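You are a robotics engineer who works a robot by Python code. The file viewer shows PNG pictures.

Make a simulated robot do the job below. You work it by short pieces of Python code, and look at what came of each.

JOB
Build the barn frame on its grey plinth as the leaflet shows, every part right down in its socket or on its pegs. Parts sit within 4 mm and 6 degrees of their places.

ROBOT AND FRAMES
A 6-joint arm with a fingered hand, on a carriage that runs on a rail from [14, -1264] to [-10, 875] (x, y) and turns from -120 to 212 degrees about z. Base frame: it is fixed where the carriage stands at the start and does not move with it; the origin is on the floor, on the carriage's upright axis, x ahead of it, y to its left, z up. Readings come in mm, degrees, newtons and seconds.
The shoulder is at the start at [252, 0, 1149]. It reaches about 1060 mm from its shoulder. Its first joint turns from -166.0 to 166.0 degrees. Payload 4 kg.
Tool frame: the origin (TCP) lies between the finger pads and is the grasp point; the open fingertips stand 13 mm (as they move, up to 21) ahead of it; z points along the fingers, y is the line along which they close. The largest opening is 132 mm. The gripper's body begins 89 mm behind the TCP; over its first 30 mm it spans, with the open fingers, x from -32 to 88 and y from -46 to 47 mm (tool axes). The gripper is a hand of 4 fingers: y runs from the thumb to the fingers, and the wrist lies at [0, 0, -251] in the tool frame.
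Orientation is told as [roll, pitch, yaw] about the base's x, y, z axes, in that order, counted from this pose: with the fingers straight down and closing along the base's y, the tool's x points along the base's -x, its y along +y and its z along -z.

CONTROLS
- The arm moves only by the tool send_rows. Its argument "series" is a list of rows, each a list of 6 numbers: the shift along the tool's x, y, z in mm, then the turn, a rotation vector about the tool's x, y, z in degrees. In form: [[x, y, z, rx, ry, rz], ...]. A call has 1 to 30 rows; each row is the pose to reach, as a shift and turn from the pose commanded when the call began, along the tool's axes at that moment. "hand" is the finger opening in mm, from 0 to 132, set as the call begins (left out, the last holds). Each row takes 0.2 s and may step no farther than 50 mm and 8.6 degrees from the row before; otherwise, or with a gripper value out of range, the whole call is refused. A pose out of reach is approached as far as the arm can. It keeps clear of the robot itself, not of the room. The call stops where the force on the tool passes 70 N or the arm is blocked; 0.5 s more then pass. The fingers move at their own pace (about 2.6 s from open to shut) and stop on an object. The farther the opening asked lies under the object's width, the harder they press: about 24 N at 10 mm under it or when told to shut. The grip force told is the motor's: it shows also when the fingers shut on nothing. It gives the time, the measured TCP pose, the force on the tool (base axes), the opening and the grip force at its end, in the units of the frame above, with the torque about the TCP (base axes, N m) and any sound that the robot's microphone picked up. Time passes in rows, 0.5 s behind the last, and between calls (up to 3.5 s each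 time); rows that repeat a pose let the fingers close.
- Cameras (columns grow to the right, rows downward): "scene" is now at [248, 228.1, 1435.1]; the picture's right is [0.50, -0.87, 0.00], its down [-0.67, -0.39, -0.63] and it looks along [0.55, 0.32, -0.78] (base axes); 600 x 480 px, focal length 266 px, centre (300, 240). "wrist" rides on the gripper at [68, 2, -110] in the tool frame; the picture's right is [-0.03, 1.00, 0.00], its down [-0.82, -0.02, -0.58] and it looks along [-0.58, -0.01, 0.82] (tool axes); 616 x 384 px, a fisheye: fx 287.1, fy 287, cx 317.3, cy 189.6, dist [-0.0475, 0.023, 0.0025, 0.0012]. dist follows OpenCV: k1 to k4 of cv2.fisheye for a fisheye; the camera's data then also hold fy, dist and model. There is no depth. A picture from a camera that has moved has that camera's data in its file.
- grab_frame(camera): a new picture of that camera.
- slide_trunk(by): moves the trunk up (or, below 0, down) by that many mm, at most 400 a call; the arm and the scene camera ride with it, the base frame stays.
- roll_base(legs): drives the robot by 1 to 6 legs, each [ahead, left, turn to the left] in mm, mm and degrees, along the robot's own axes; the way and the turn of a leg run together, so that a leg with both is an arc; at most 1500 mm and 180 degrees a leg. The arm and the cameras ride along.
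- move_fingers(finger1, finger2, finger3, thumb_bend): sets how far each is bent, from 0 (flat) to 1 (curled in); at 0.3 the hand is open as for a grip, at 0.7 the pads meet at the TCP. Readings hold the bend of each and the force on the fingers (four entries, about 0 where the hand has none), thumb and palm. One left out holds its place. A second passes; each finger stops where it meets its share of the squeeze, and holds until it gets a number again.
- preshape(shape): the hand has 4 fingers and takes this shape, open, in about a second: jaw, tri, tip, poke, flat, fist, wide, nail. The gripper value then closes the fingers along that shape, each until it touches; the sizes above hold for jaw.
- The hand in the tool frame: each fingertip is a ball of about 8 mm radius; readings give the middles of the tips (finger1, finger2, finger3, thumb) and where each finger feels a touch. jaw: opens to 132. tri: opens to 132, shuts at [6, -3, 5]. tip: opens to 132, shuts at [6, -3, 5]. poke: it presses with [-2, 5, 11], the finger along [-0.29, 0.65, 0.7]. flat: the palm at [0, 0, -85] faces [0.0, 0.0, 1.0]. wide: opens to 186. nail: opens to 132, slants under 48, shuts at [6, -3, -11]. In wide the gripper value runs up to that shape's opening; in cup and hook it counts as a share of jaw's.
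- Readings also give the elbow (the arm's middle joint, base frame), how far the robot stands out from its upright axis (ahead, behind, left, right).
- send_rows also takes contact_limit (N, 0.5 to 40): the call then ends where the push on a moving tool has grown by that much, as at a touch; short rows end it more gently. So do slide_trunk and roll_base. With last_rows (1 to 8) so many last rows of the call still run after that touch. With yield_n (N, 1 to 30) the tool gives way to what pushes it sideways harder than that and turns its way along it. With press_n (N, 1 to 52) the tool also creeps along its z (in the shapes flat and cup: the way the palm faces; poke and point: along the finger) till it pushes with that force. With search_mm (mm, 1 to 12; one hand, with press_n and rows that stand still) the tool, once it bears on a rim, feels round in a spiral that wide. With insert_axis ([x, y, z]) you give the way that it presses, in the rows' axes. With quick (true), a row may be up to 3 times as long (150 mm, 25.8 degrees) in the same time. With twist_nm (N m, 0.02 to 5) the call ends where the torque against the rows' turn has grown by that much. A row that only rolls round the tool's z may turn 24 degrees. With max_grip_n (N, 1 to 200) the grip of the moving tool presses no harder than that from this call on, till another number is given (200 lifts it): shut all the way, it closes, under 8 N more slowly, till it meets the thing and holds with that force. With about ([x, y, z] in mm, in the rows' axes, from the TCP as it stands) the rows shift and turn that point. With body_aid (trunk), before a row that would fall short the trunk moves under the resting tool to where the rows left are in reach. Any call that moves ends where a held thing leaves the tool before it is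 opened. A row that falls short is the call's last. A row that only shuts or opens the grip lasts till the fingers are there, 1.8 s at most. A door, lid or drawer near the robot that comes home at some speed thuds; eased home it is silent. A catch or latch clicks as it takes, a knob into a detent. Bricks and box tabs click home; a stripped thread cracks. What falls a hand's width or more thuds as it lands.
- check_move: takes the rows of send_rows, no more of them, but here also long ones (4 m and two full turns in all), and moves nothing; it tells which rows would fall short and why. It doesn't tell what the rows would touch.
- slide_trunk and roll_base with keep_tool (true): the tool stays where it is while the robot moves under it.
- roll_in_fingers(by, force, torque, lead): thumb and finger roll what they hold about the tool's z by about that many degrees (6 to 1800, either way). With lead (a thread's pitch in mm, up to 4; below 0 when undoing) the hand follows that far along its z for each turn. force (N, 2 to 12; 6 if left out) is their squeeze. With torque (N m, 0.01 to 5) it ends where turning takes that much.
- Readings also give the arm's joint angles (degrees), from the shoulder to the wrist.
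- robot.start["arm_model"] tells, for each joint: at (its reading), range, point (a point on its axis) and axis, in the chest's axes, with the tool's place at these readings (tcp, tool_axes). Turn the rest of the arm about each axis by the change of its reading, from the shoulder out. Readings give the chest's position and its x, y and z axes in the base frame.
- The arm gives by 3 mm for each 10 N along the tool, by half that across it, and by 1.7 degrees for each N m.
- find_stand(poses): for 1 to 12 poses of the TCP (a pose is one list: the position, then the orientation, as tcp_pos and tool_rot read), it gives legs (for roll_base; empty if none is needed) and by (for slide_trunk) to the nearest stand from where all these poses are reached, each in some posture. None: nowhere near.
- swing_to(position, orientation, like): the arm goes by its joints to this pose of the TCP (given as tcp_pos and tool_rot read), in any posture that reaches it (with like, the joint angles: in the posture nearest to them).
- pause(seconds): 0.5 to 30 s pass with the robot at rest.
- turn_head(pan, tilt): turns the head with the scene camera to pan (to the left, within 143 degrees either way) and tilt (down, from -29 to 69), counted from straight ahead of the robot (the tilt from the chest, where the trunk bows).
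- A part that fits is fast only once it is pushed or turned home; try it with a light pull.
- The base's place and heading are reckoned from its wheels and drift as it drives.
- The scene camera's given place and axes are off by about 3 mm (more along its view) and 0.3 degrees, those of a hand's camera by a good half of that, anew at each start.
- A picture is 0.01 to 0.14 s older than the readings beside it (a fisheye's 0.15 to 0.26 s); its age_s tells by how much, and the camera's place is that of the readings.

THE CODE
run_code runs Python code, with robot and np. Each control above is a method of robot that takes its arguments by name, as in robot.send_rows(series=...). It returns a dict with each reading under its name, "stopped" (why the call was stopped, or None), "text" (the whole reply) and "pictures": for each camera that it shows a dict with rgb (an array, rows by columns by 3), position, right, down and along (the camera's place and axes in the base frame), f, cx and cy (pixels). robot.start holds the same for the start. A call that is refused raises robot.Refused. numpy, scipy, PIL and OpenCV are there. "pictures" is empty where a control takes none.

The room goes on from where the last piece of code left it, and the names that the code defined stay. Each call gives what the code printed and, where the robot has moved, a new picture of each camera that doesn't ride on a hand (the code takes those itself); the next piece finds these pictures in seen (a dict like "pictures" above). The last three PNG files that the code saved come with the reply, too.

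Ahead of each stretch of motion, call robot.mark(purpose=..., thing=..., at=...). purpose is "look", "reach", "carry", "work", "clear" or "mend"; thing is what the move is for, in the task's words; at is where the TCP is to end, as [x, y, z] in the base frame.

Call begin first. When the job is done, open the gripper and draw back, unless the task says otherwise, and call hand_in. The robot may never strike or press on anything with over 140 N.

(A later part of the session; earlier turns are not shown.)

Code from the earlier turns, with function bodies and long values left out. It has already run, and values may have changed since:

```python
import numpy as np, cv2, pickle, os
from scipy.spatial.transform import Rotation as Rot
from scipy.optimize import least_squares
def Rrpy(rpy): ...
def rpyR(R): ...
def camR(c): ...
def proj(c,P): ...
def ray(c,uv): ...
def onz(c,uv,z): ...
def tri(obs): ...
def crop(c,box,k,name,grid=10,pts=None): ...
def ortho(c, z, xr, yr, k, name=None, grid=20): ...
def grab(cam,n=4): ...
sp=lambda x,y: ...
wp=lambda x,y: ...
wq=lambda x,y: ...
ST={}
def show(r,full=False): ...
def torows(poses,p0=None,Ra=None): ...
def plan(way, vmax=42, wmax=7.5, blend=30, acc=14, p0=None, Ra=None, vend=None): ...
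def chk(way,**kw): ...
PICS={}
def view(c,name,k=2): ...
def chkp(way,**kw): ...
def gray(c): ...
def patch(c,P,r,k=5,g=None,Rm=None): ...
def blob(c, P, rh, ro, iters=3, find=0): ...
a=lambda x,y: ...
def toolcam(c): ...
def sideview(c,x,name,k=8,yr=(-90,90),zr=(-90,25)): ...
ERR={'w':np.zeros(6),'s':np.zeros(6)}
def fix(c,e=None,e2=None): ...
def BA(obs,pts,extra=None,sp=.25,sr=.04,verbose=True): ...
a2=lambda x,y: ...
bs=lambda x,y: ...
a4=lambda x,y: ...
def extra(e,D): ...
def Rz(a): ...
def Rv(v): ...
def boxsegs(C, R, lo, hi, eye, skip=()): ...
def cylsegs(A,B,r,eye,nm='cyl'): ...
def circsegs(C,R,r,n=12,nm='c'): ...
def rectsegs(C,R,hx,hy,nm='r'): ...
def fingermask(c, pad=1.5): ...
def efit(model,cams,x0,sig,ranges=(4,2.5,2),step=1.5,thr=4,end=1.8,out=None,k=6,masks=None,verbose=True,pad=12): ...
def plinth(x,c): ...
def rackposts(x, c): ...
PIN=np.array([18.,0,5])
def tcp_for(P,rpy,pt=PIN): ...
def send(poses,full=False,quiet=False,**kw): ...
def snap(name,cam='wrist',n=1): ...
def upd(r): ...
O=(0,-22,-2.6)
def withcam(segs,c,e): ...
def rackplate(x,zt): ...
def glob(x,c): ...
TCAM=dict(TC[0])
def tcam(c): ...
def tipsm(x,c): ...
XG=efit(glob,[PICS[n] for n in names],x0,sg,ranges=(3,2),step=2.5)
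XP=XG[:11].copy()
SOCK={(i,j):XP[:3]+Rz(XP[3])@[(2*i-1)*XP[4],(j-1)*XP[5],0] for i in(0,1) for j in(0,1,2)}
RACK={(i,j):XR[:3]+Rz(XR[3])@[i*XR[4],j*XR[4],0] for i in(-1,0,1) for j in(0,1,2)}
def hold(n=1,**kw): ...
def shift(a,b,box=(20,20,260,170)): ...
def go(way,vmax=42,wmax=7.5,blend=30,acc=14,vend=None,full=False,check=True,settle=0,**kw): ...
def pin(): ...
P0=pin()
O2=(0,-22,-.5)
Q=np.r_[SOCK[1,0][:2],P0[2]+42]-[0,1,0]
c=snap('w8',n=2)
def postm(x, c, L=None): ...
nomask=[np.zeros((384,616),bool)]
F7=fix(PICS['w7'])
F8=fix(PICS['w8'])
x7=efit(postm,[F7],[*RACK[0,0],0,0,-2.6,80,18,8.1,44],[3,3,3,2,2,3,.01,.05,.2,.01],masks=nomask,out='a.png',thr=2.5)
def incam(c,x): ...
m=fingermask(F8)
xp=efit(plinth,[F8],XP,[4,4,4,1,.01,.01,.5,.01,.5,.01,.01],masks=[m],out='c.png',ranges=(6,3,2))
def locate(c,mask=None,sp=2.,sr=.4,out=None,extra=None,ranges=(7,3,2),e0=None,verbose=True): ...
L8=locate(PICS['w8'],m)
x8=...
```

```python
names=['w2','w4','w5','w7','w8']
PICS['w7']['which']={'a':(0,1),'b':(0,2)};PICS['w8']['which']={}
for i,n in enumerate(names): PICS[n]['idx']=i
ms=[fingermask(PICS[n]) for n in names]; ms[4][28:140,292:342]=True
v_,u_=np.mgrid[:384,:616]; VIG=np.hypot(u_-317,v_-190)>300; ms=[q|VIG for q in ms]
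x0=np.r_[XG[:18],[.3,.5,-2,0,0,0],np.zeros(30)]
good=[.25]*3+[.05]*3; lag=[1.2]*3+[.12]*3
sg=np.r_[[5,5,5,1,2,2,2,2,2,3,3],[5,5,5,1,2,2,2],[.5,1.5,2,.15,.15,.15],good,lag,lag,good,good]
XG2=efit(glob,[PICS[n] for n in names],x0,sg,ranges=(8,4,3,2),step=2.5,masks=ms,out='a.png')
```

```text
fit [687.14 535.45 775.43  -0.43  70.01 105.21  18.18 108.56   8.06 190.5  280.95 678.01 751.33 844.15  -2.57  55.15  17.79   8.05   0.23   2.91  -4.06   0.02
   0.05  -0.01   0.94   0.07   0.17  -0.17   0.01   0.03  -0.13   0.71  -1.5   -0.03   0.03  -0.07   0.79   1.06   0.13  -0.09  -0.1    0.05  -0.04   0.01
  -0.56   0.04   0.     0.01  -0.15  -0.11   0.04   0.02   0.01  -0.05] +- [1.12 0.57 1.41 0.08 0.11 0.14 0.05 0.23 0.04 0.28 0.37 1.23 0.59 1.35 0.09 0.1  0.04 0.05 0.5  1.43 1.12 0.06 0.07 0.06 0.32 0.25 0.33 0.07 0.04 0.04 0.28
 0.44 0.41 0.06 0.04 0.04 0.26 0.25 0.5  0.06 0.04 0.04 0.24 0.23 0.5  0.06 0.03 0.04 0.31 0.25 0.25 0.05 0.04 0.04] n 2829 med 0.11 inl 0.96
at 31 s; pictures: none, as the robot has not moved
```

```python
x0=XG2.copy(); x0[4]=70;x0[5]=105;x0[18:24]=[.1,2,-4.5,0,0,0];x0[24:]=0
sg=np.r_[[5,5,5,1,.03,.03,2,2,2,3,3],[5,5,5,1,2,2,2],[.3,.7,.8,.15,.15,.15],[.6]*3+[.08]*3,lag,lag,[.4]*3+[.06]*3,[.4]*3+[.06]*3]
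XG=efit(glob,[PICS[n] for n in names],x0,sg,ranges=(4,3,2),step=2.5,masks=ms)
ERR['w']=XG[18:24].copy(); XP=XG[:11].copy(); XR=XG[11:18].copy()
SOCK={(i,j):XP[:3]+Rz(XP[3])@[(2*i-1)*XP[4],(j-1)*XP[5],0] for i in(0,1) for j in(0,1,2)}
RACK={(i,j):XR[:3]+Rz(XR[3])@[i*XR[4],j*XR[4],0] for i in(-1,0,1) for j in(0,1,2)}
L8=locate(PICS['w8'],ms[4]); L7=locate(PICS['w7'],ms[3]); L7['skip']=('z-',)
for w in(17.5,17.8):
    x8=efit(postm,[L8],[*(pin()+[0,0,13]),-.9,0,-1,94,w,8.1,44],[3,3,3,2,2,3,8,.02,.2,.01],masks=nomask,out='b.png',thr=2.5,ranges=(6,4,2.5,2))
    print('bottom',x8[:3]+Rv(x8[3:6])@[0,0,-x8[6]],'socket',SOCK[1,0], 'shoulder in cam',incam(L8,x8)[0])
print('rack shoulder in cam 7',camR(L7)@(RACK[0,0]-L7['position']), 'carried to w8',L8['position']+camR(L8).T@camR(L7)@(RACK[0,0]-L7['position']))
print(PICS['w7']['position'],PICS['w8']['position'])
```

```text
fit [686.42 535.39 775.25  -0.47  69.96 105.02  18.16 108.46   8.05 190.25 280.47 677.41 750.94 843.9   -2.61  55.09  17.77   8.04   0.09   2.17  -4.44   0.01
   0.04   0.01   0.86  -0.13   0.73  -0.18   0.01   0.05  -0.43   0.71  -1.    -0.03   0.04  -0.06   0.52   1.19   0.31  -0.09  -0.1    0.05  -0.3    0.18
  -0.38   0.04  -0.     0.01   0.02  -0.25   0.15   0.02   0.01  -0.04] +- [0.77 0.45 0.79 0.09 0.06 0.04 0.05 0.18 0.04 0.13 0.13 0.81 0.46 0.79 0.1  0.07 0.03 0.05 0.3  0.7  0.73 0.06 0.08 0.07 0.42 0.41 0.46 0.07 0.05 0.05 0.36
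 0.45 0.51 0.07 0.05 0.05 0.36 0.35 0.45 0.07 0.04 0.04 0.35 0.34 0.45 0.06 0.04 0.04 0.33 0.37 0.38 0.06 0.05 0.04] n 2831 med 0.11 inl 0.96
fit [-0.01 -0.02  0.35  0.1   0.02 -0.04] +- [0.19 0.34 0.26 0.1  0.04 0.03] n 409 med 0.07 inl 1.00
   camera correction (base axes) [ 0.28 -0.02 -0.2 ] [-0.02  0.1   0.03]
fit [-0.27  0.44 -0.51  0.06  0.01  0.06] +- [0.1  0.22 0.16 0.04 0.03 0.03] n 508 med 0.08 inl 0.99
   camera correction (base axes) [-0.21 -0.27  0.64] [ 0.06  0.05 -0.02]
fit [752.98 426.17 888.5   -0.93   0.85  -1.08  91.2   17.5    8.1   44.  ] +- [0.22 0.02 0.19 0.03 0.2  0.27 0.59 0.02 0.04 0.01] n 312 med 0.21 inl 0.88
bottom [751.62 424.71 797.32] socket [755.51 429.8  775.25] shoulder in cam [ -0.02 -16.6  116.93]
fit [754.49 426.11 887.2   -0.93   0.83  -1.09  92.78  17.8    8.22  44.  ] +- [0.22 0.02 0.19 0.03 0.2  0.27 0.6  0.02 0.05 0.01] n 310 med 0.21 inl 0.86
bottom [753.13 424.62 794.44] socket [755.51 429.8  775.25] shoulder in cam [ -0.02 -16.88 118.9 ]
rack shoulder in cam 7 [ -1.31 -17.44 118.83] carried to w8 [754.08 424.84 886.76]
[589.4 757.4 917.4] [665.9 429.5 961.6]
at 31 s; pictures: b.png
```

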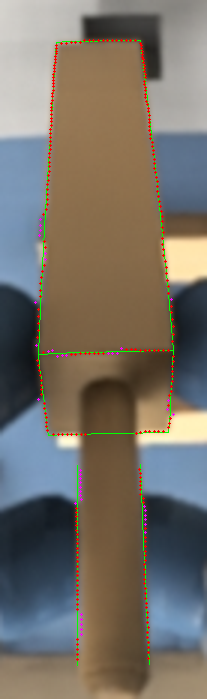

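```python
def moved(B,Rb,Bt,Rt):
    # commanded pose that takes the held frame (B,Rb) to (Bt,Rt)
    dR=Rt@Rb.T; return np.array(Bt)+dR@(ST['p']-B),dR@ST['R']
B=x8[:3]+Rv(x8[3:6])@[0,0,-x8[6]]; Rb=Rv([x8[3],.6,x8[5]])
p,R=moved(B,Rb,SOCK[1,0]+[0,0,3],Rz(XP[3]))
robot.mark(purpose='carry',thing='first post',at=(p-[0,0,22]).tolist())
r=go([(p+[0,0,5],R),(p,R)],vmax=7,acc=4,blend=4,settle=2,full=True)
c=snap('w9',n=2); crop(c,(270,10,370,80),12,'a.png')
def postmask(c):
    m=fingermask(c); m[26:140,293:342]=True; return m
L9=locate(c,postmask(c))
x9=efit(postm,[L9],np.r_[L9['position']+camR(L9).T@incam(L8,x8)[0],0,0.2,-.5,x8[6:]],[.3,.5,.3,1,.4,1,.6,.02,.2,.01],masks=nomask,out='b.png',thr=2.5,ranges=(2.5,2))
print('bottom',x9[:3]+Rv(x9[3:6])@[0,0,-x9[6]],'socket',SOCK[1,0], 'shoulder in cam',incam(L9,x9)[0])
```

```text
t 32.1 stop: None | p [771.8, 429.8, 869.9] rot [0.7, -22.6, -0.4] | F [-0.1, 0.0, 0.2] T [0.0, 0.01, -0.04] | gap 10.3 grip 10.5
   ff [10.9, 0.0, 0.1, 0.0, 10.7, 0.1] tips [[18.0, 16.2, 4.4], [-18.6, 4.8, 2.1], [-17.5, -6.8, 1.9], [18.0, -13.0, 5.2]] bend [0.66, 0.72, 0.71, 0.67]
    mean force: [-0.09, -0.32, -0.47] / touch: [[17.9, 10.1, 5.1], -, -, [18.0, -8.1, 4.8]] / joints allow a turn about the tool's z of: [320.0, -20.0]
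fit [-0.51  0.62  0.18 -0.07  0.04  0.01] +- [0.17 0.31 0.23 0.1  0.04 0.02] n 420 med 0.06 inl 1.00
   camera correction (base axes) [ 0.47 -0.54  0.42] [ 0.03 -0.08  0.03]
fit [756.05 430.13 872.68   0.12  -1.38  -0.72  98.21  17.81   8.06  44.  ] +- [0.24 0.02 0.21 0.04 0.25 0.34 0.84 0.02 0.05 0.01] n 316 med 0.26 inl 0.77
bottom [758.42 430.32 774.49] socket [755.51 429.8  775.25] shoulder in cam [ -0.03 -16.12 117.3 ]
at 32 s; pictures: scene, a.png, b.png
```

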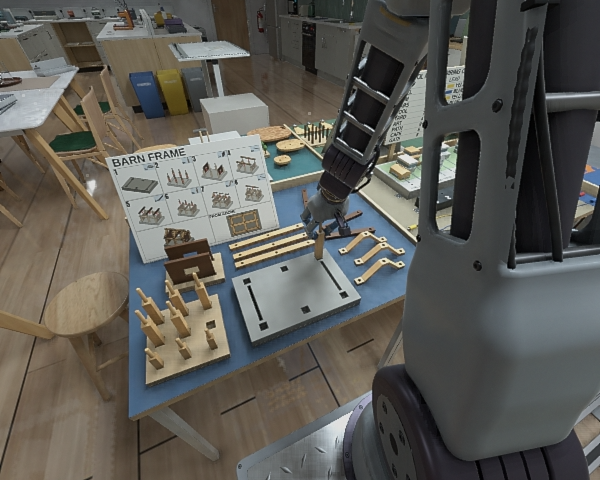

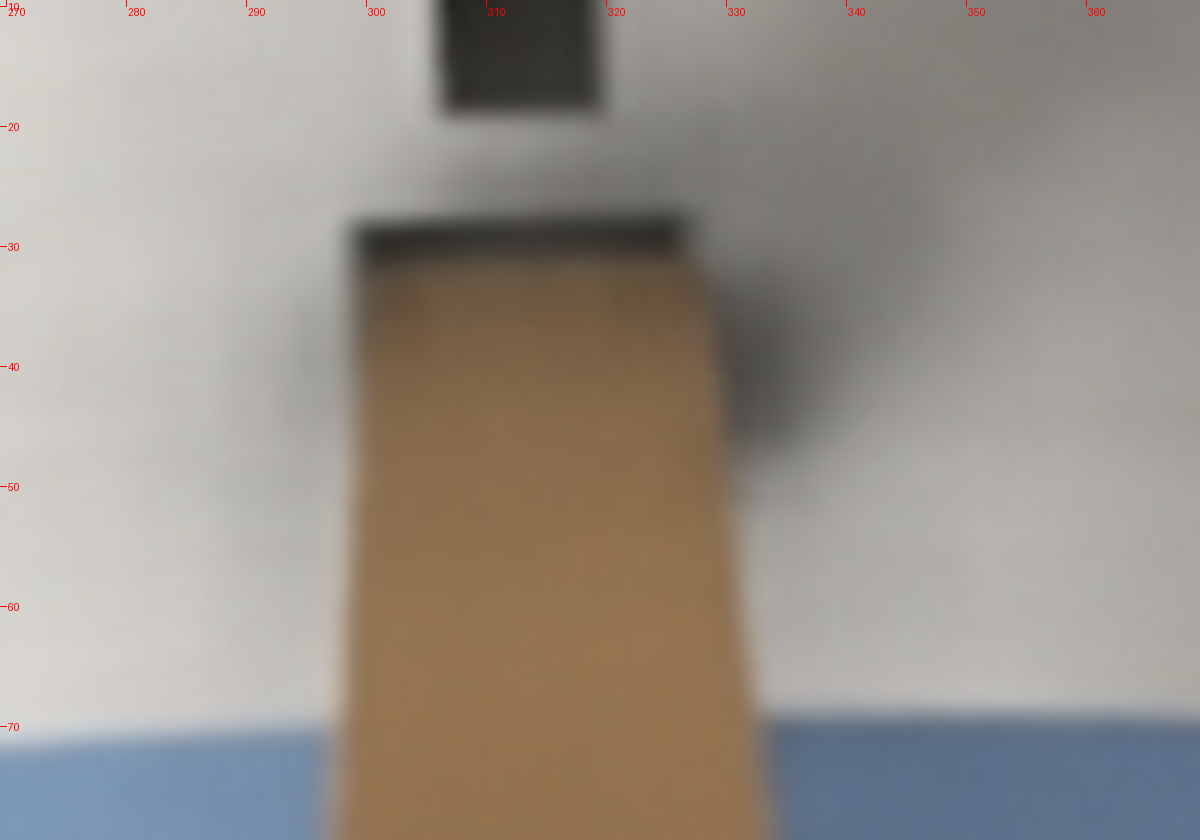

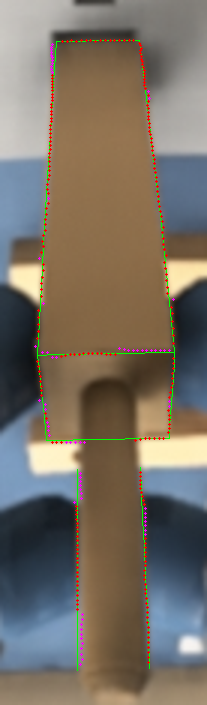

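```python
def carry(ca,cb,P,R=None):
    M=camR(cb).T@camR(ca); Pn=cb['position']+M@(np.array(P)-ca['position'])
    return Pn if R is None else (Pn,M@R)
B8=x8[:3]+Rv(x8[3:6])@[0,0,-x8[6]]
B9,R9=carry(L8,L9,B8,Rv(x8[3:6])); print(B9-SOCK[1,0],Rot.from_matrix(R9).as_rotvec(degrees=True))
d=B9-R9@[8.9,0,0]-L9['position']; d/=-d[2]; print('ray per mm down',d)
print(shift(PICS['w8'],PICS['w9'],(300,140,335,160)),shift(PICS['w8'],PICS['w7'],(300,140,335,160)))
S=snap('s9','scene',3); crop(S,(295,200,350,275),14,'a.png')
for n in('w8','w9'):
    g=gray(PICS[n]); print(n,'col',g[24:38,306:322].mean(1).round(0)); print('row',g[33:36,295:334].mean(0).round(0))
```

```text
[0.98 0.72 3.16] [ 0.22  0.31 -0.21]
ray per mm down [ 0.48 -0.   -1.  ]
[ 0.07 -0.02] [-0.82 -0.38]
w8 col [ 82.  76.  76.  75.  74.  73.  80. 102. 119. 121. 120. 121. 122. 123.]
row [190. 190. 190. 191. 185. 165. 137. 124. 123. 122. 122. 122. 122. 122. 121. 121. 121. 120. 120. 120. 119. 119. 120. 121. 122. 121. 121. 122. 122. 122. 122.
 123. 120. 106.  70.  41.  36.  37.  38.]
w9 col [130. 126. 123. 108.  74.  54.  58.  71.  84.  90.  92.  94.  96.  99.]
row [172. 171. 166. 147. 116.  92.  83.  82.  82.  84.  88.  91.  92.  92.  93.  92.  93.  94.  92.  92.  92.  93.  92.  93.  93.  91.  88.  87.  86.  87.  87.
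  85.  84.  85.  87.  88.  92.  94.  96.]
at 32 s; pictures: a.png
```

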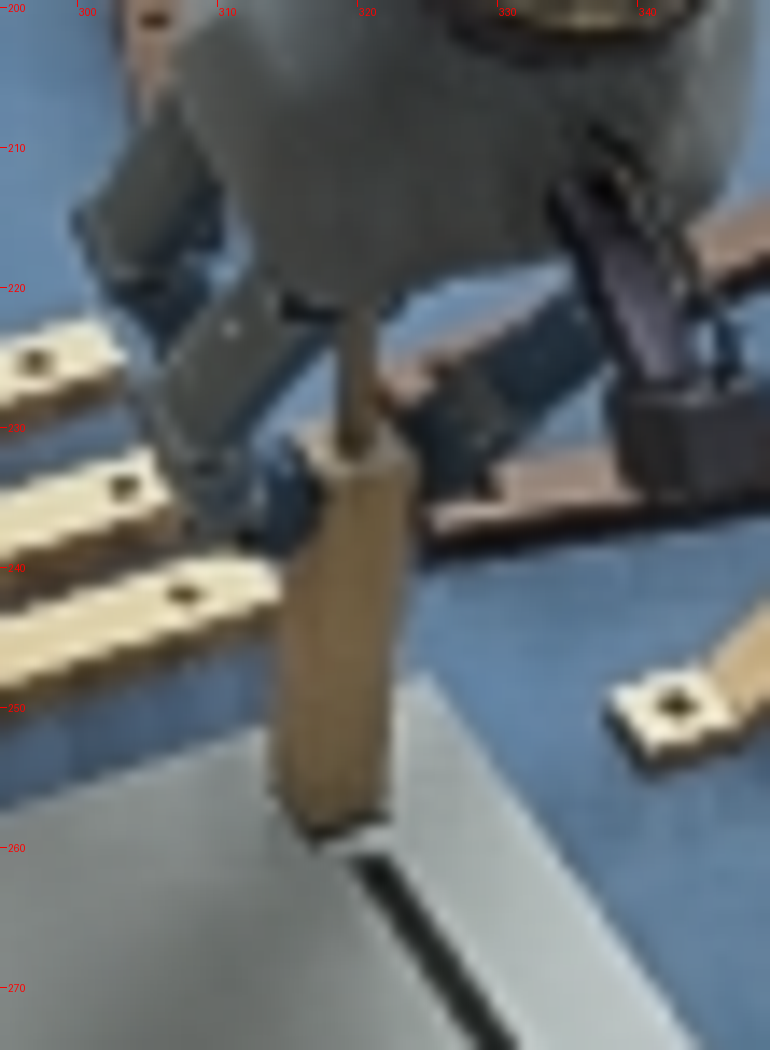

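```python
p0=ST['p']+[-1.3,-.72,0]; R=Rv([-.1,0,-.2])@ST['R']; p0=p0+(ST['R']-R)@(PIN)+ (np.eye(3)-Rv([-.1,0,-.2]))@np.array([0,0,-81.])
z0=ST['pm'][2]
rows=[(p0,R),(p0-[0,0,.5],R)]+[(p0-[0,0,d],R) for d in(1.7,2.9,4.1,5.5,7.5,10,13,16,19,22,24,26,28,30)]
r=send(rows,contact_limit=2.5,full=True); print('down',z0-ST['pm'][2])
c=snap('w10',n=1); crop(c,(270,10,370,170),7,'a.png')
```

```text
t 35.4 stop: stopped in row 14: the force on the tool changed by as much as was asked; the commanded pose now lies on the row's line, as far along as the tool got | p [769.2, 429.1, 848.5] rot [0.7, -22.6, -0.4] | F [0.1, 0.6, 1.3] T [0.0, 0.02, -0.03] | gap 10.2 grip 10.2
   ff [11.1, 0.0, 0.0, 0.0, 11.0, 0.0] tips [[17.6, 14.2, 5.2], [-18.6, 4.8, 2.1], [-17.5, -6.8, 1.9], [18.0, -13.0, 5.2]] bend [0.66, 0.72, 0.71, 0.67]
    touch: [[17.2, 10.0, 5.7], -, -, [17.7, -8.3, 4.4]] / joints allow a turn about the tool's z of: [350.0, -10.0] / stopped in row 14: the force on the tool changed by as much as was asked; the commanded pose now lies on the row's line, as far along as the tool got
down 21.399999999999977
at 35 s; pictures: scene, a.png
```

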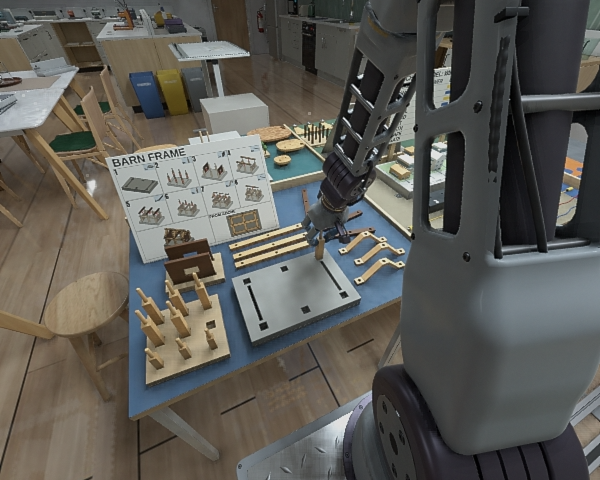

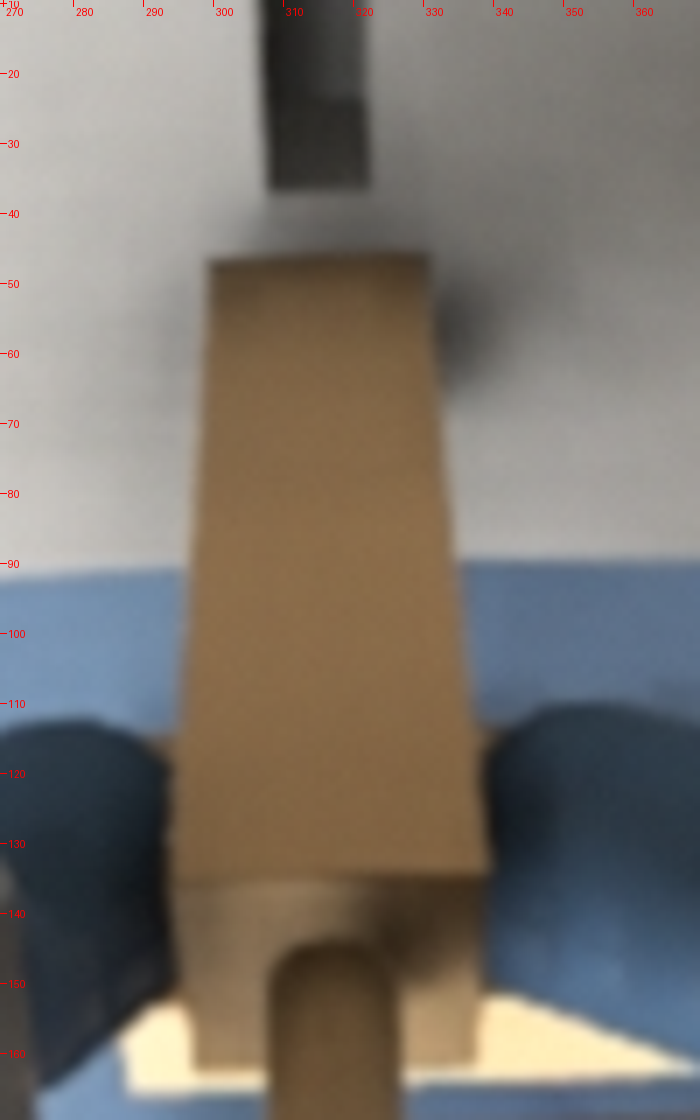

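```python
z0=ST['pm'][2]; p0=ST['p'].copy(); R=ST['R'].copy()
robot.mark(purpose='work',thing='first post',at=(p0-[0,0,1]).tolist())
r=send([(p0-[0,0,d],R) for d in(1,2,3,4)],contact_limit=5,full=True); print('down',z0-ST['pm'][2])
pts=np.concatenate([proj(L8,[s[0] for s in rectsegs(SOCK[1,1]-[0,0,d],Rz(XP[3]),9.2,9.2)]) for d in(0,16,20)])
crop(PICS['w8'],(440,25,480,62),22,'a.png',pts=pts)
c=snap('w10',n=1); L10=locate(c,postmask(c)); print(carry(L8,L10,B8)-SOCK[1,0],carry(L8,L10,x8[:3]))
for d in(10,14,16,18,20): print(d,proj(L10,XP[:3]+Rz(XP[3])@[XP[7]/2,-105,-d]))
```

```text
t 36.5 stop: stopped in row 3: the force on the tool changed by as much as was asked; the commanded pose now lies on the row's line, as far along as the tool got | p [768.7, 429.1, 848.3] rot [0.7, -22.6, -0.4] | F [1.1, 0.0, 2.7] T [0.02, 0.06, 0.02] | gap 10.4 grip 10.7
   ff [11.6, 0.0, 0.0, 0.1, 11.4, 0.0] tips [[17.6, 14.2, 5.2], [-18.6, 4.8, 2.1], [-17.5, -6.8, 1.9], [18.0, -13.0, 5.2]] bend [0.66, 0.72, 0.71, 0.67]
    touch: [[18.0, 10.1, 4.6], -, -, [18.2, -8.1, 5.0]] / joints allow a turn about the tool's z of: [350.0, 0.0] / stopped in row 3: the force on the tool changed by as much as was asked; the commanded pose now lies on the row's line, as far along as the tool got
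down 0.20000000000004547
fit [-0.18  1.39  1.69  0.13 -0.03  0.05] +- [0.15 0.29 0.21 0.1  0.04 0.02] n 446 med 0.06 inl 1.00
   camera correction (base axes) [ 2.17 -0.24  0.27] [ 0.03  0.13 -0.05]
[ -2.43  -0.15 -18.2 ] [753.8  429.43 849.83]
10 [[314.7   30.43]]
14 [[314.62  27.83]]
16 [[314.57  26.57]]
18 [[314.54  25.34]]
20 [[314.5   24.12]]
at 36 s; pictures: scene, a.png
```

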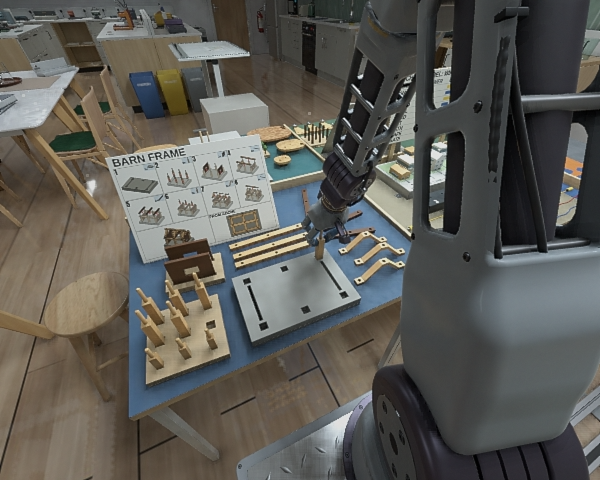

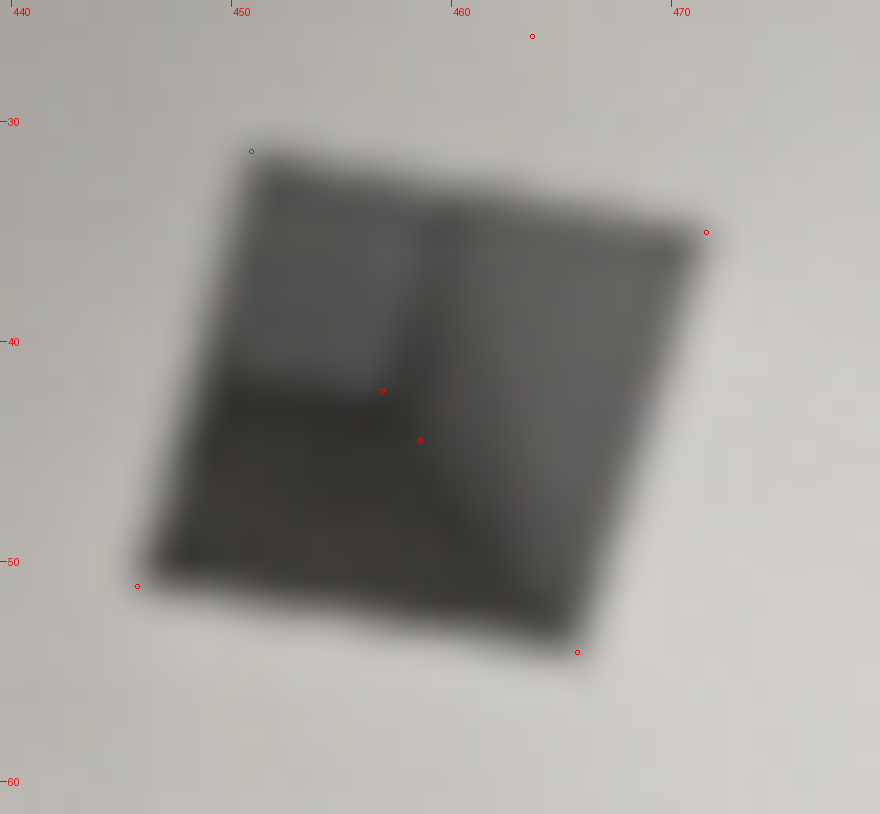

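```python
AM=robot.start['arm_model']
def FK(q):
    T=np.eye(4)
    for i in range(7):
        if i==2: continue
        a=np.array(AM['axis'][i]);a=a/np.linalg.norm(a);p=np.array(AM['point'][i]);R=Rv(a*(q[i]-AM['at'][i]));M=np.eye(4);M[:3,:3]=R;M[:3,3]=p-R@p;T=T@M
    return T[:3,:3]@AM['tcp']+T[:3,3],T[:3,:3]@np.array(AM['tool_axes']).T
def IK(p,R,chest,q0):
    def f(x):
        a,b=FK(np.insert(x,2,0)); return np.r_[a+chest-p,Rot.from_matrix(b@R.T).as_rotvec(degrees=True)*3]
    s=least_squares(f,np.delete(np.array(q0,float),2)); return np.insert(s.x,2,0),np.linalg.norm(s.fun)
print(ST['r']['joint angles'],ST['r']['chest position'],FK(ST['r']['joint angles'])[0]+ST['r']['chest position'])
for n in('w7','w8','w9','w10'): c=PICS[n]; print(n,c['ja'],'read',c['tp'],'cmd',c['cp'],'cam',c['position']-c['tR']@TCAM['position'],'fk',FK(c['ja'])[0]+ST['r']['chest position'])
for ch in([294,535,1030],[303,535,900],[292,535,810],[180,535,1230]):
    print(ch)
    for nm,P in[('r01',RACK[0,1]-[0,0,12]),('r12',RACK[1,2]-[0,0,12]),('s00',SOCK[0,0]+[0,0,62]),('s01',SOCK[0,1]+[0,0,62]),('s11',SOCK[1,1]+[0,0,62]),('s12',SOCK[1,2]+[0,0,62])]:
        q,e=IK(tcp_for(P,O2),Rrpy(O2),np.array(ch),[0,10,0,120,0,30,-90]); print('  ',nm,q.round(0),round(e,2))
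```

```text
[15.9, 22.5, 0.0, 133.1, 66.3, 7.2, -170.7] [294.3, 534.6, 1029.7] [766.24 430.18 847.92]
w7 [-36.4, 21.6, 0.0, 136.4, -73.9, 14.2, 19.9] read [691.6 750.  842.3] cmd [691.75 750.15 842.3 ] cam [694.01 751.12 842.14] fk [688.97 752.04 843.26]
w8 [15.6, 17.7, 0.0, 131.7, 29.7, 10.5, -133.2] read [769.  424.7 885.1] cmd [770.02 425.47 884.54] cam [770.23 425.18 885.82] fk [767.01 426.2  885.24]
w9 [15.7, 19.8, 0.0, 132.0, 45.1, 9.3, -149.1] read [771.8 429.8 869.9] cmd [771.57 429.52 869.01] cam [772.54 429.7  869.3 ] fk [770.13 430.76 870.49]
w10 [15.9, 22.5, 0.0, 133.1, 66.3, 7.2, -170.7] read [768.7 429.1 848.3] cmd [768.7 429.1 848.3] cam [767.84 429.   848.3 ] fk [766.24 430.18 847.92]
[294, 535, 1030]
   r01 [ -42.   25.    0.  130.  120.  -17. -171.] 0.0
   r12 [-42.  31.   0. 117. -44.  21.  -8.] 0.0
   s00 [ 23.  12.   0. 153. -55. -10. -57.] 0.0
   s01 [ -0.  11.   0. 156.   2.  -9. -91.] 0.0
   s11 [ -0.  22.   0. 134.  -6.   2. -83.] 0.0
   s12 [-15.  23.   0. 132. -56.   7. -19.] 0.0
[303, 535, 900]
   r01 [-42.   9.   0. 125. -29.  32. -24.] 0.0
   r12 [-42.  18.   0. 113. -26.  36. -28.] 0.0
   s00 [  24.  -10.    0.  146.   21.   25. -131.] 0.0
   s01 [ -0. -13.   0. 149.  -1.  22. -88.] 0.0
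   s11 [ -0.   5.   0. 130.  -1.  23. -89.] 0.0
   s12 [-16.   7.   0. 127. -14.  25. -62.] 0.0
[292, 535, 810]
   r01 [-41.   4.   0. 117. -21.  45. -35.] 0.0
   r12 [-42.  13.   0. 104. -20.  48. -36.] 0.0
   s00 [  23.  -17.    0.  136.   12.   41. -120.] 0.0
   s01 [ -0. -20.   0. 138.  -1.  40. -89.] 0.0
   s11 [ -0.  -0.   0. 120.  -0.  38. -89.] 0.0
   s12 [-15.   2.   0. 118.  -9.  40. -68.] 0.0
[180, 535, 1230]
   r01 [ -33.   56.    0.  110. -113.   13.   55.] 0.0
   r12 [-34.  61.   0.  96. -66.  13.   8.] 0.0
   s00 [ 16.  52.   0. 132. -13. -26. -93.] 0.0
   s01 [ -0.  52.   0. 134.   1. -28. -90.] 0.0
   s11 [ -0.  55.   0. 111.   1.  -9. -91.] 0.0
   s12 [ -12.   56.    0.  109.   35.   -8. -113.] 0.0
at 36 s; pictures: none, as the robot has not moved
```

```python
robot.mark(purpose='clear',thing='first post',at=(ST['p']+[0,0,85]).tolist())
r=hold(1,hand=30,full=True)
r=go([(ST['p']+[0,0,85],None)],vmax=30,acc=9)
robot.mark(purpose='reach',thing='second post',at=tcp_for(RACK[0,1]-[0,0,10],O).tolist())
r=upd(robot.slide_trunk(by=-220,keep_tool=True)); show(r); print(r['chest position'],r['joint angles'])
c=snap('w11'); view(c,'a.png')
```

```text
t 38.0 stop: None | p [768.2, 428.4, 848.6] rot [0.7, -22.6, -0.4] | F [0.2, 0.1, -1.2] T [0.01, 0.01, -0.01] | gap 29.8 grip 0.1
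   ff [0.0, 0.1, 0.0, 0.1, 0.0, 0.0] tips [[17.8, 23.7, 4.9], [-17.5, 22.0, 5.8], [-17.7, -22.7, 5.6], [18.2, -23.0, 4.7]] bend [0.61, 0.62, 0.62, 0.61]
    mean force: [0.21, 0.03, 1.24] / joints allow a turn about the tool's z of: [350.0, 0.0]
t 39.4 stop: None | p [768.7, 427.8, 935.6] rot [0.7, -22.6, -0.4] | F [0.3, 0.7, 0.2] T [0.01, -0.02, -0.02] | gap 30.4 grip 0.1
    joints allow a turn about the tool's z of: [300.0, -50.0]
t 43.2 stop: None | p [770.0, 429.2, 936.4] rot [0.7, -22.6, -0.4] | F [-0.1, -0.4, 0.1] T [-0.02, 0.0, 0.0] | gap 30.4 grip 0.1
[307.0, 535.1, 810.6] [16.3, -3.9, 0.0, 110.4, 8.6, 52.3, -110.3]
at 43 s; pictures: scene, a.png
```

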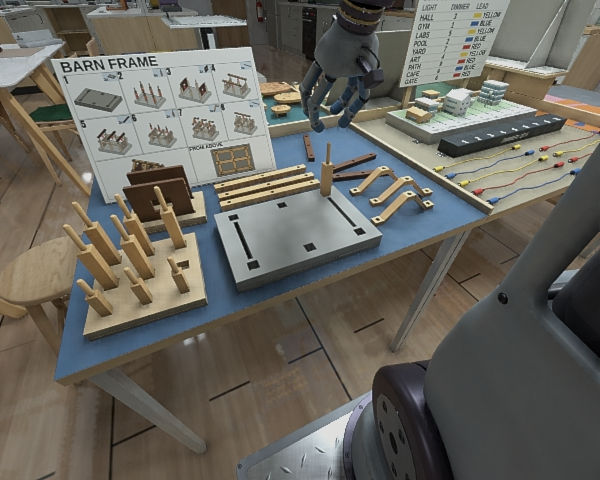

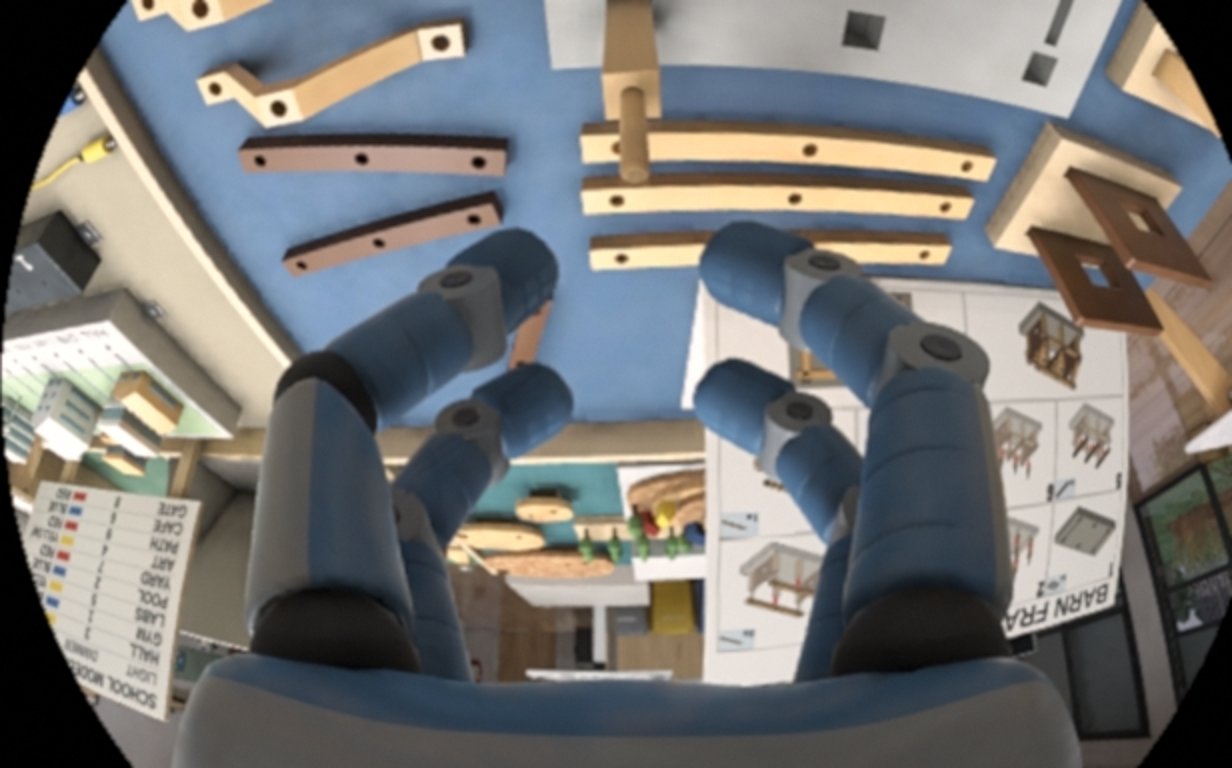

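```python
NP=[20]
def nsnap(n=2,cam='wrist'):
    NP[0]+=1; return snap('%s%d'%(cam[0],NP[0]),cam,n)
def fitrack(c,C,w=17.8,L=75,pl=44,out='b.png',yaw=-2.6):
    f=fix(c); f['skip']=('z-',)
    return efit(postm,[f],[*C,0,0,yaw,L,w,8.1,pl],[2,2,.7,1,.7,2,.01,.05,.2,.01],out=out,thr=2.5,ranges=(5,3,2))
def pre_post(key,via,dz=30):
    P=RACK[key]-[0,0,12]
    r=go(via+[(tcp_for(P+[0,0,85],O),O),(tcp_for(P+[0,0,dz],O),O)],hand=30,vmax=40,acc=12,vend=8,blend=28,settle=2)
    c=nsnap(); view(c,'a.png'); x=fitrack(c,RACK[key]); print('vs map',x[:3]-RACK[key],'pin',pin()); return x
robot.mark(purpose='reach',thing='second post',at=tcp_for(RACK[0,1]-[0,0,12],O).tolist())
xq=pre_post((0,1),[])
```

```text
t 46.6 stop: None | p [696.0, 803.8, 872.7] rot [0.0, -21.9, -2.9] | F [0.6, 0.6, 0.3] T [0.02, -0.01, -0.01] | gap 30.5 grip 0.0
    mean force: [0.0, -0.41, -0.41] / joints allow a turn about the tool's z of: [200.0, -140.0]
fit [679.59 804.7  843.34  -0.25  -0.17  -2.71  75.    17.79   7.17  44.  ] +- [0.31 0.03 0.41 0.06 0.39 0.31 0.01 0.05 0.07 0.01] n 207 med 0.18 inl 0.92
vs map [-0.33 -1.27 -0.55] pin [680.36 805.48 861.7 ]
at 47 s; pictures: scene, a.png, b.png
```

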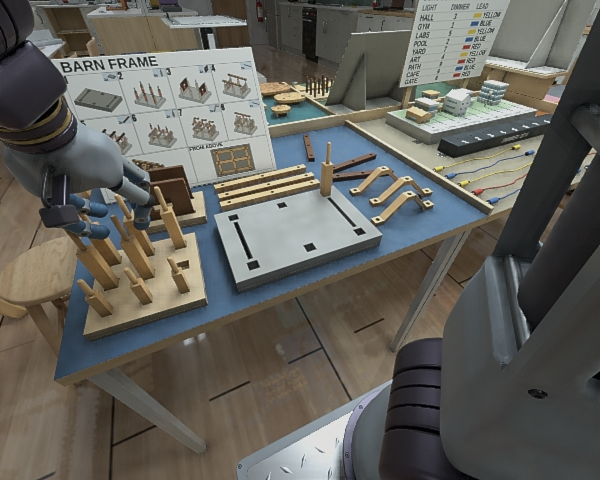

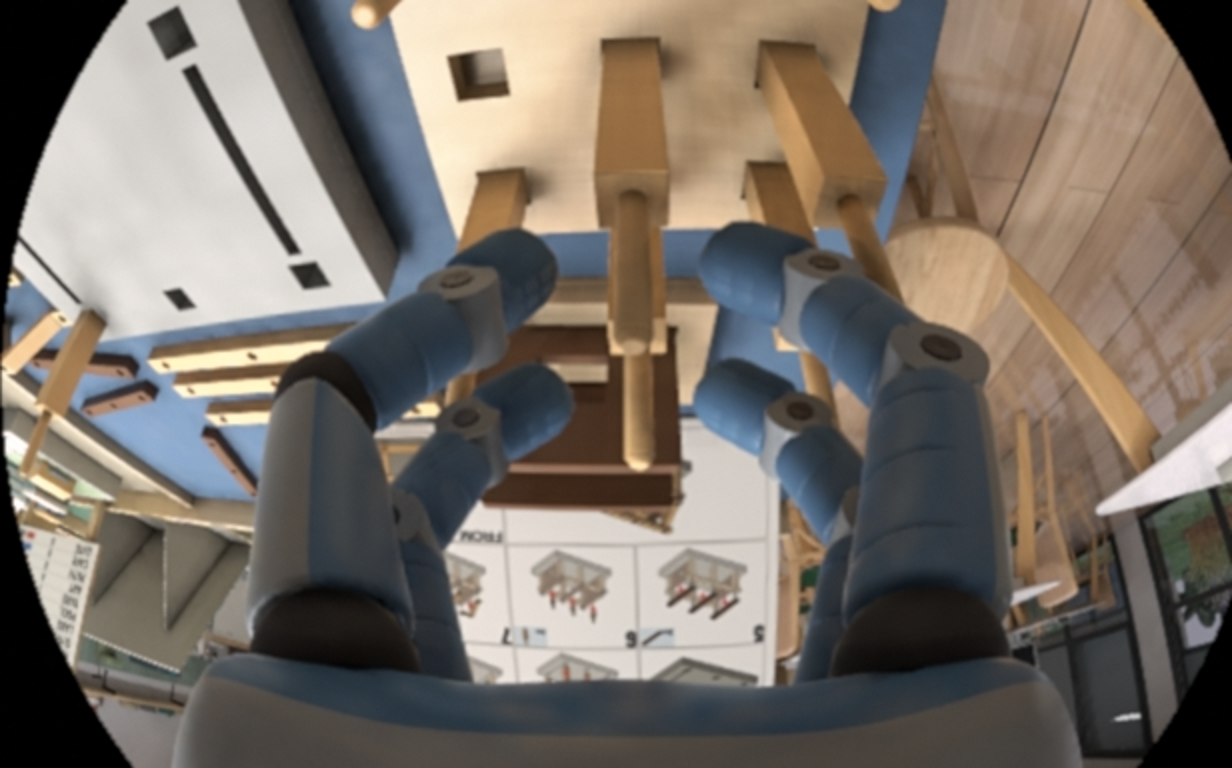

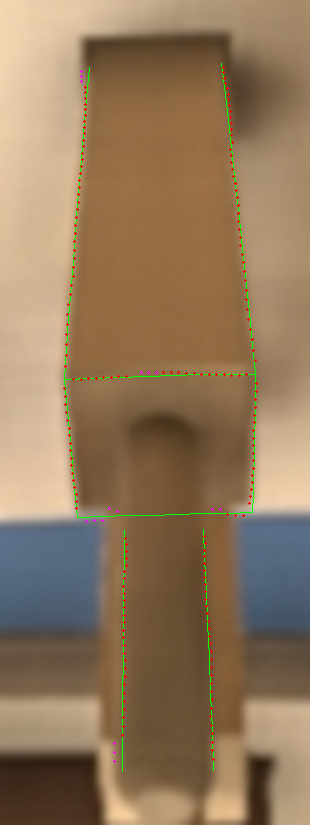

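```python
SH=np.array([0,-17.3,118.9]); LP=94.8
def grasp_post(x,sh=SH,hand=6):
    f=fix(PICS['w%d'%NP[0]]); d=x[:3]-(f['position']+camR(f).T@sh); print('d',d)
    p=ST['p']+d
    r=go([(p+[0,0,-d[2]*.6],None),(p,None)],vmax=8,acc=5,blend=5,contact_limit=5)
    if r['stopped']: raise RuntimeError('touch')
    r=hold(1,hand=hand,full=True)
    if r['grip_force']<5: raise RuntimeError('no grip')
def held(c,L,Rg):
    f=L; x0=np.r_[f['position']+camR(f).T@SH,Rot.from_matrix(Rg).as_rotvec(degrees=True),LP,17.8,8.1,44]
    return efit(postm,[f],x0,[.3,1,.3,1.5,1.5,2,.05,.03,.2,.01],masks=nomask,out='b.png',thr=2.5,ranges=(4,2.5,2))
def carry_post(key,via,h=18):
    Rin=ST['R'].T@Rz(-2.6); P0=pin(); zh=SOCK[key][2]+h+LP-12.7
    way=[(ST['p']+[0,0,25],None),(ST['p']+[0,0,50],None)]+[(tcp_for([*v,P0[2]+50],O2),O2) for v in via]+[(tcp_for([*SOCK[key][:2],zh],O2,PIN+[0,1,0]),O2)]
    r=go(way,vmax=36,acc=7,vend=9,blend=22,settle=2,full=True)
    c=nsnap(); view(c,'a.png'); L=locate(c,postmask(c),out='c.png'); x=held(c,L,ST['R']@Rin)
    B=x[:3]+Rv(x[3:6])@[0,0,-x[6]]; print('foot - socket',B-SOCK[key],'in cam',incam(L,x)[0]); return L,x,B
grasp_post(xq)
robot.mark(purpose='carry',thing='second post',at=tcp_for(SOCK[0,0]+[0,0,62],O2).tolist())
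Lh,xh,Bh=carry_post((0,0),[(672,700)])
```

```text
d [ -1.23  -0.25 -29.69]
t 48.3 stop: None | p [694.7, 804.2, 844.1] rot [-0.1, -21.9, -2.9] | F [0.1, 0.1, -0.2] T [0.04, -0.01, 0.04] | gap 30.5 grip 0.1
    joints allow a turn about the tool's z of: [200.0, -140.0]
t 49.6 stop: None | p [695.3, 803.1, 843.5] rot [-0.1, -21.9, -2.9] | F [0.1, 0.8, 0.1] T [-0.01, -0.01, 0.03] | gap 11.7 grip 14.4
   ff [14.1, 0.0, 0.0, 0.1, 14.2, 0.1] tips [[17.9, 16.2, 4.6], [-17.8, 4.7, 0.6], [-18.5, -6.3, 0.8], [18.1, -12.2, 4.9]] bend [0.66, 0.72, 0.72, 0.67]
    mean force: [-0.12, -0.01, 0.22] / touch: [[18.3, 11.0, 5.7], -, -, [18.1, -6.2, 5.5]] / joints allow a turn about the tool's z of: [200.0, -140.0]
t 53.5 stop: None | p [630.1, 430.1, 885.3] rot [-0.2, -22.1, -0.5] | F [-0.2, -1.0, -1.0] T [0.0, 0.03, 0.02] | gap 11.9 grip 13.8
   ff [13.0, 0.0, 0.0, 0.0, 13.0, 0.0] tips [[17.6, 14.7, 4.2], [-18.8, 5.2, 2.0], [-18.5, -6.3, 0.8], [18.6, -13.7, 5.0]] bend [0.66, 0.72, 0.72, 0.66]
    mean force: [-0.08, -0.6, 0.03] / touch: [[18.4, 10.1, 5.2], -, -, [17.8, -7.9, 5.4]] / joints allow a turn about the tool's z of: [290.0, -50.0]
fit [-0.26  1.52  2.87 -0.01  0.1   0.07] +- [0.14 0.13 0.09 0.03 0.03 0.02] n 651 med 0.09 inl 0.97
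   camera correction (base axes) [ 3.23 -0.36 -0.27] [ 0.12 -0.01  0.05]
fit [616.1  431.05 886.53  -0.38  -0.39  -0.6   94.8   17.79   8.05  44.  ] +- [0.19 0.02 0.18 0.03 0.08 0.25 0.05 0.03 0.05 0.01] n 308 med 0.17 inl 0.93
foot - socket [ 1.15 -0.53 16.49] in cam [ -0.11 -17.5  119.16]
at 54 s; pictures: scene, a.png, c.png, b.png
```

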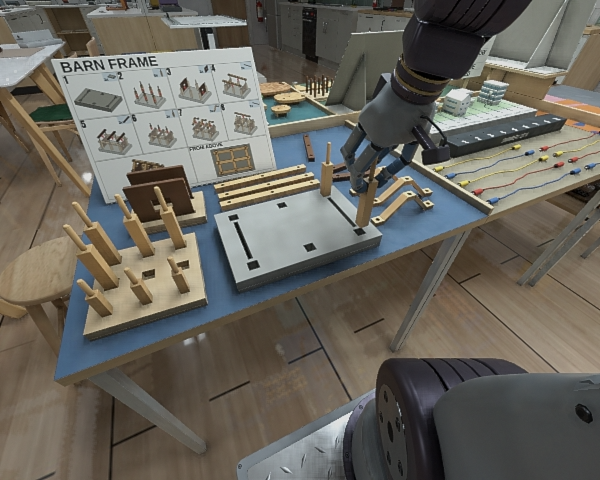

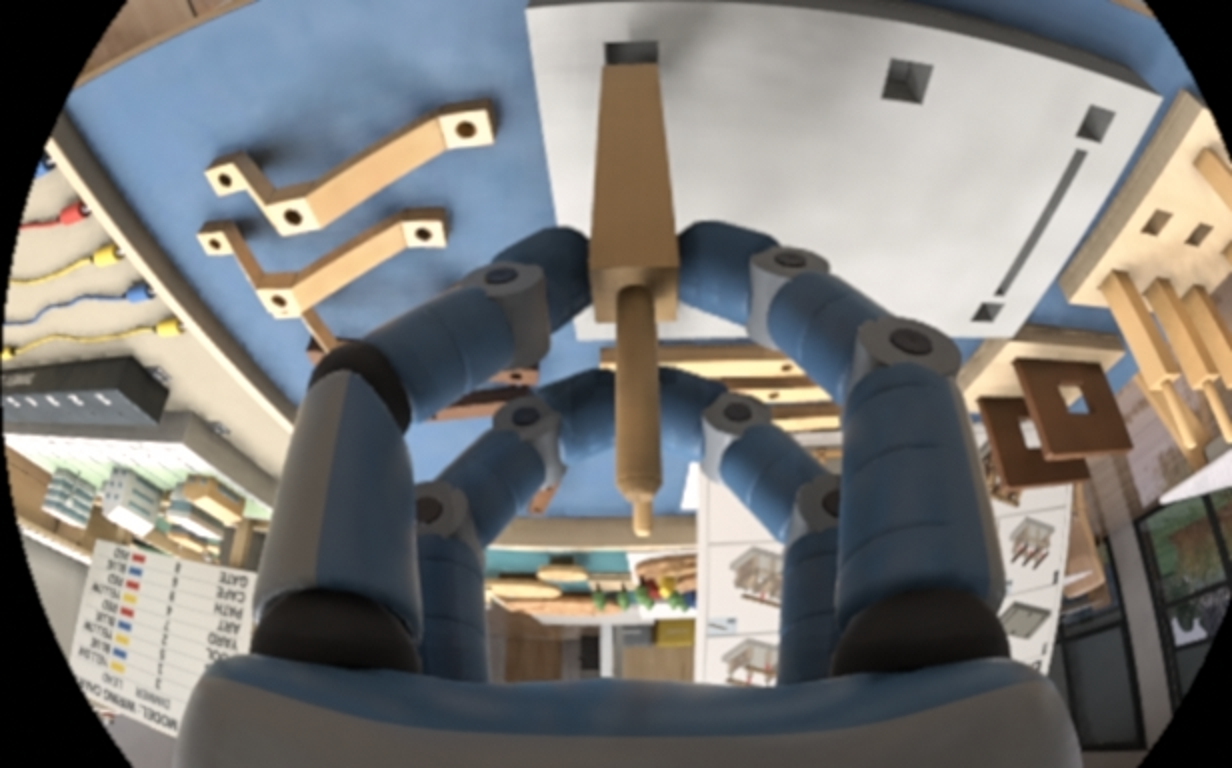

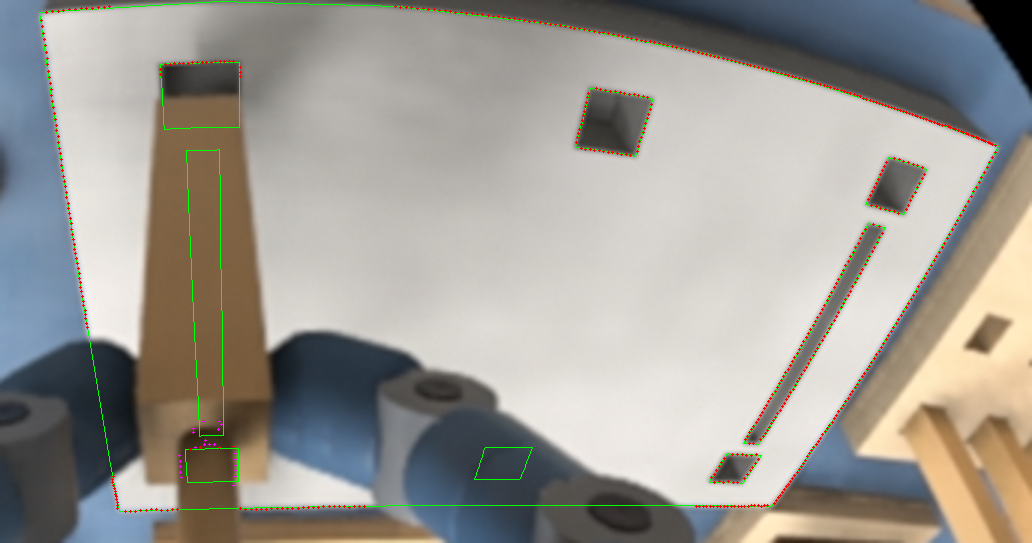

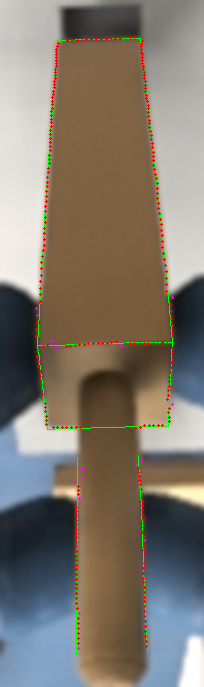

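```python
def insert(off,depth=20,R=None,lim=3,slow=(2.0,-2.5),vfast=4,p1=None):
    # off: held foot minus the mouth. xy is put right on the way down
    h=off[2]; p0=ST['p'].copy(); Ra=ST['R'].copy(); z0=ST['pm'][2]
    pe=p0-off if p1 is None else p1; R=Ra if R is None else R
    zs=[];z=h
    while z>-depth-6:
        v=1.2 if slow[1]<z<=slow[0]+1 else (2 if z<-depth+5 or z<slow[0]+3 and z>0 else vfast)
        if not zs: v=min(v,2)
        z-=v; zs.append(z)
    rv=Rot.from_matrix(R@Ra.T).as_rotvec(degrees=True); rows=[]
    for z in zs[:30]:
        u=np.clip((h-z)/max(1e-3,(h-slow[0]-3)),0,1) if h>slow[0]+4 else 1
        q=p0+(pe+[0,0,h]-p0)*u; q[2]+=z-h; rows.append((q,Rv(rv*u)@Ra))
    r=send(rows,contact_limit=lim,full=True); d=z0-ST['pm'][2]-h+(pe[2]+h-p0[2]); print('depth reached %.1f of %.1f'%(d,depth)); return d
d=insert(Bh-SOCK[0,0])
c=nsnap(1); L=locate(c,postmask(c)); print('foot',carry(Lh,L,Bh)-SOCK[0,0]); crop(c,(270,10,370,170),5,'a.png')
```

```text
t 57.3 stop: stopped in row 16: the force on the tool changed by as much as was asked; the commanded pose now lies on the row's line, as far along as the tool got | p [629.4, 430.0, 848.8] rot [-0.2, -22.0, -0.4] | F [0.8, 0.0, 0.4] T [0.03, 0.04, -0.02] | gap 12.0 grip 14.0
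   ff [13.6, 0.0, 0.1, 0.1, 13.7, 0.0] tips [[17.6, 14.7, 4.2], [-18.8, 5.2, 2.0], [-18.5, -6.3, 0.8], [18.6, -13.7, 5.0]] bend [0.66, 0.72, 0.72, 0.66]
    touch: [[17.8, 10.3, 5.1], -, -, [18.3, -8.3, 5.4]] / joints allow a turn about the tool's z of: [290.0, -50.0] / stopped in row 16: the force on the tool changed by as much as was asked; the commanded pose now lies on the row's line, as far along as the tool got
depth reached 20.0 of 20.0
fit [ 0.78  0.18  2.34 -0.05  0.04  0.04] +- [0.12 0.1  0.09 0.03 0.03 0.02] n 664 med 0.07 inl 0.97
   camera correction (base axes) [ 2.1   0.71 -1.11] [ 0.05 -0.05  0.01]
foot [ -0.76  -0.41 -20.34]
at 57 s; pictures: scene, a.png
```

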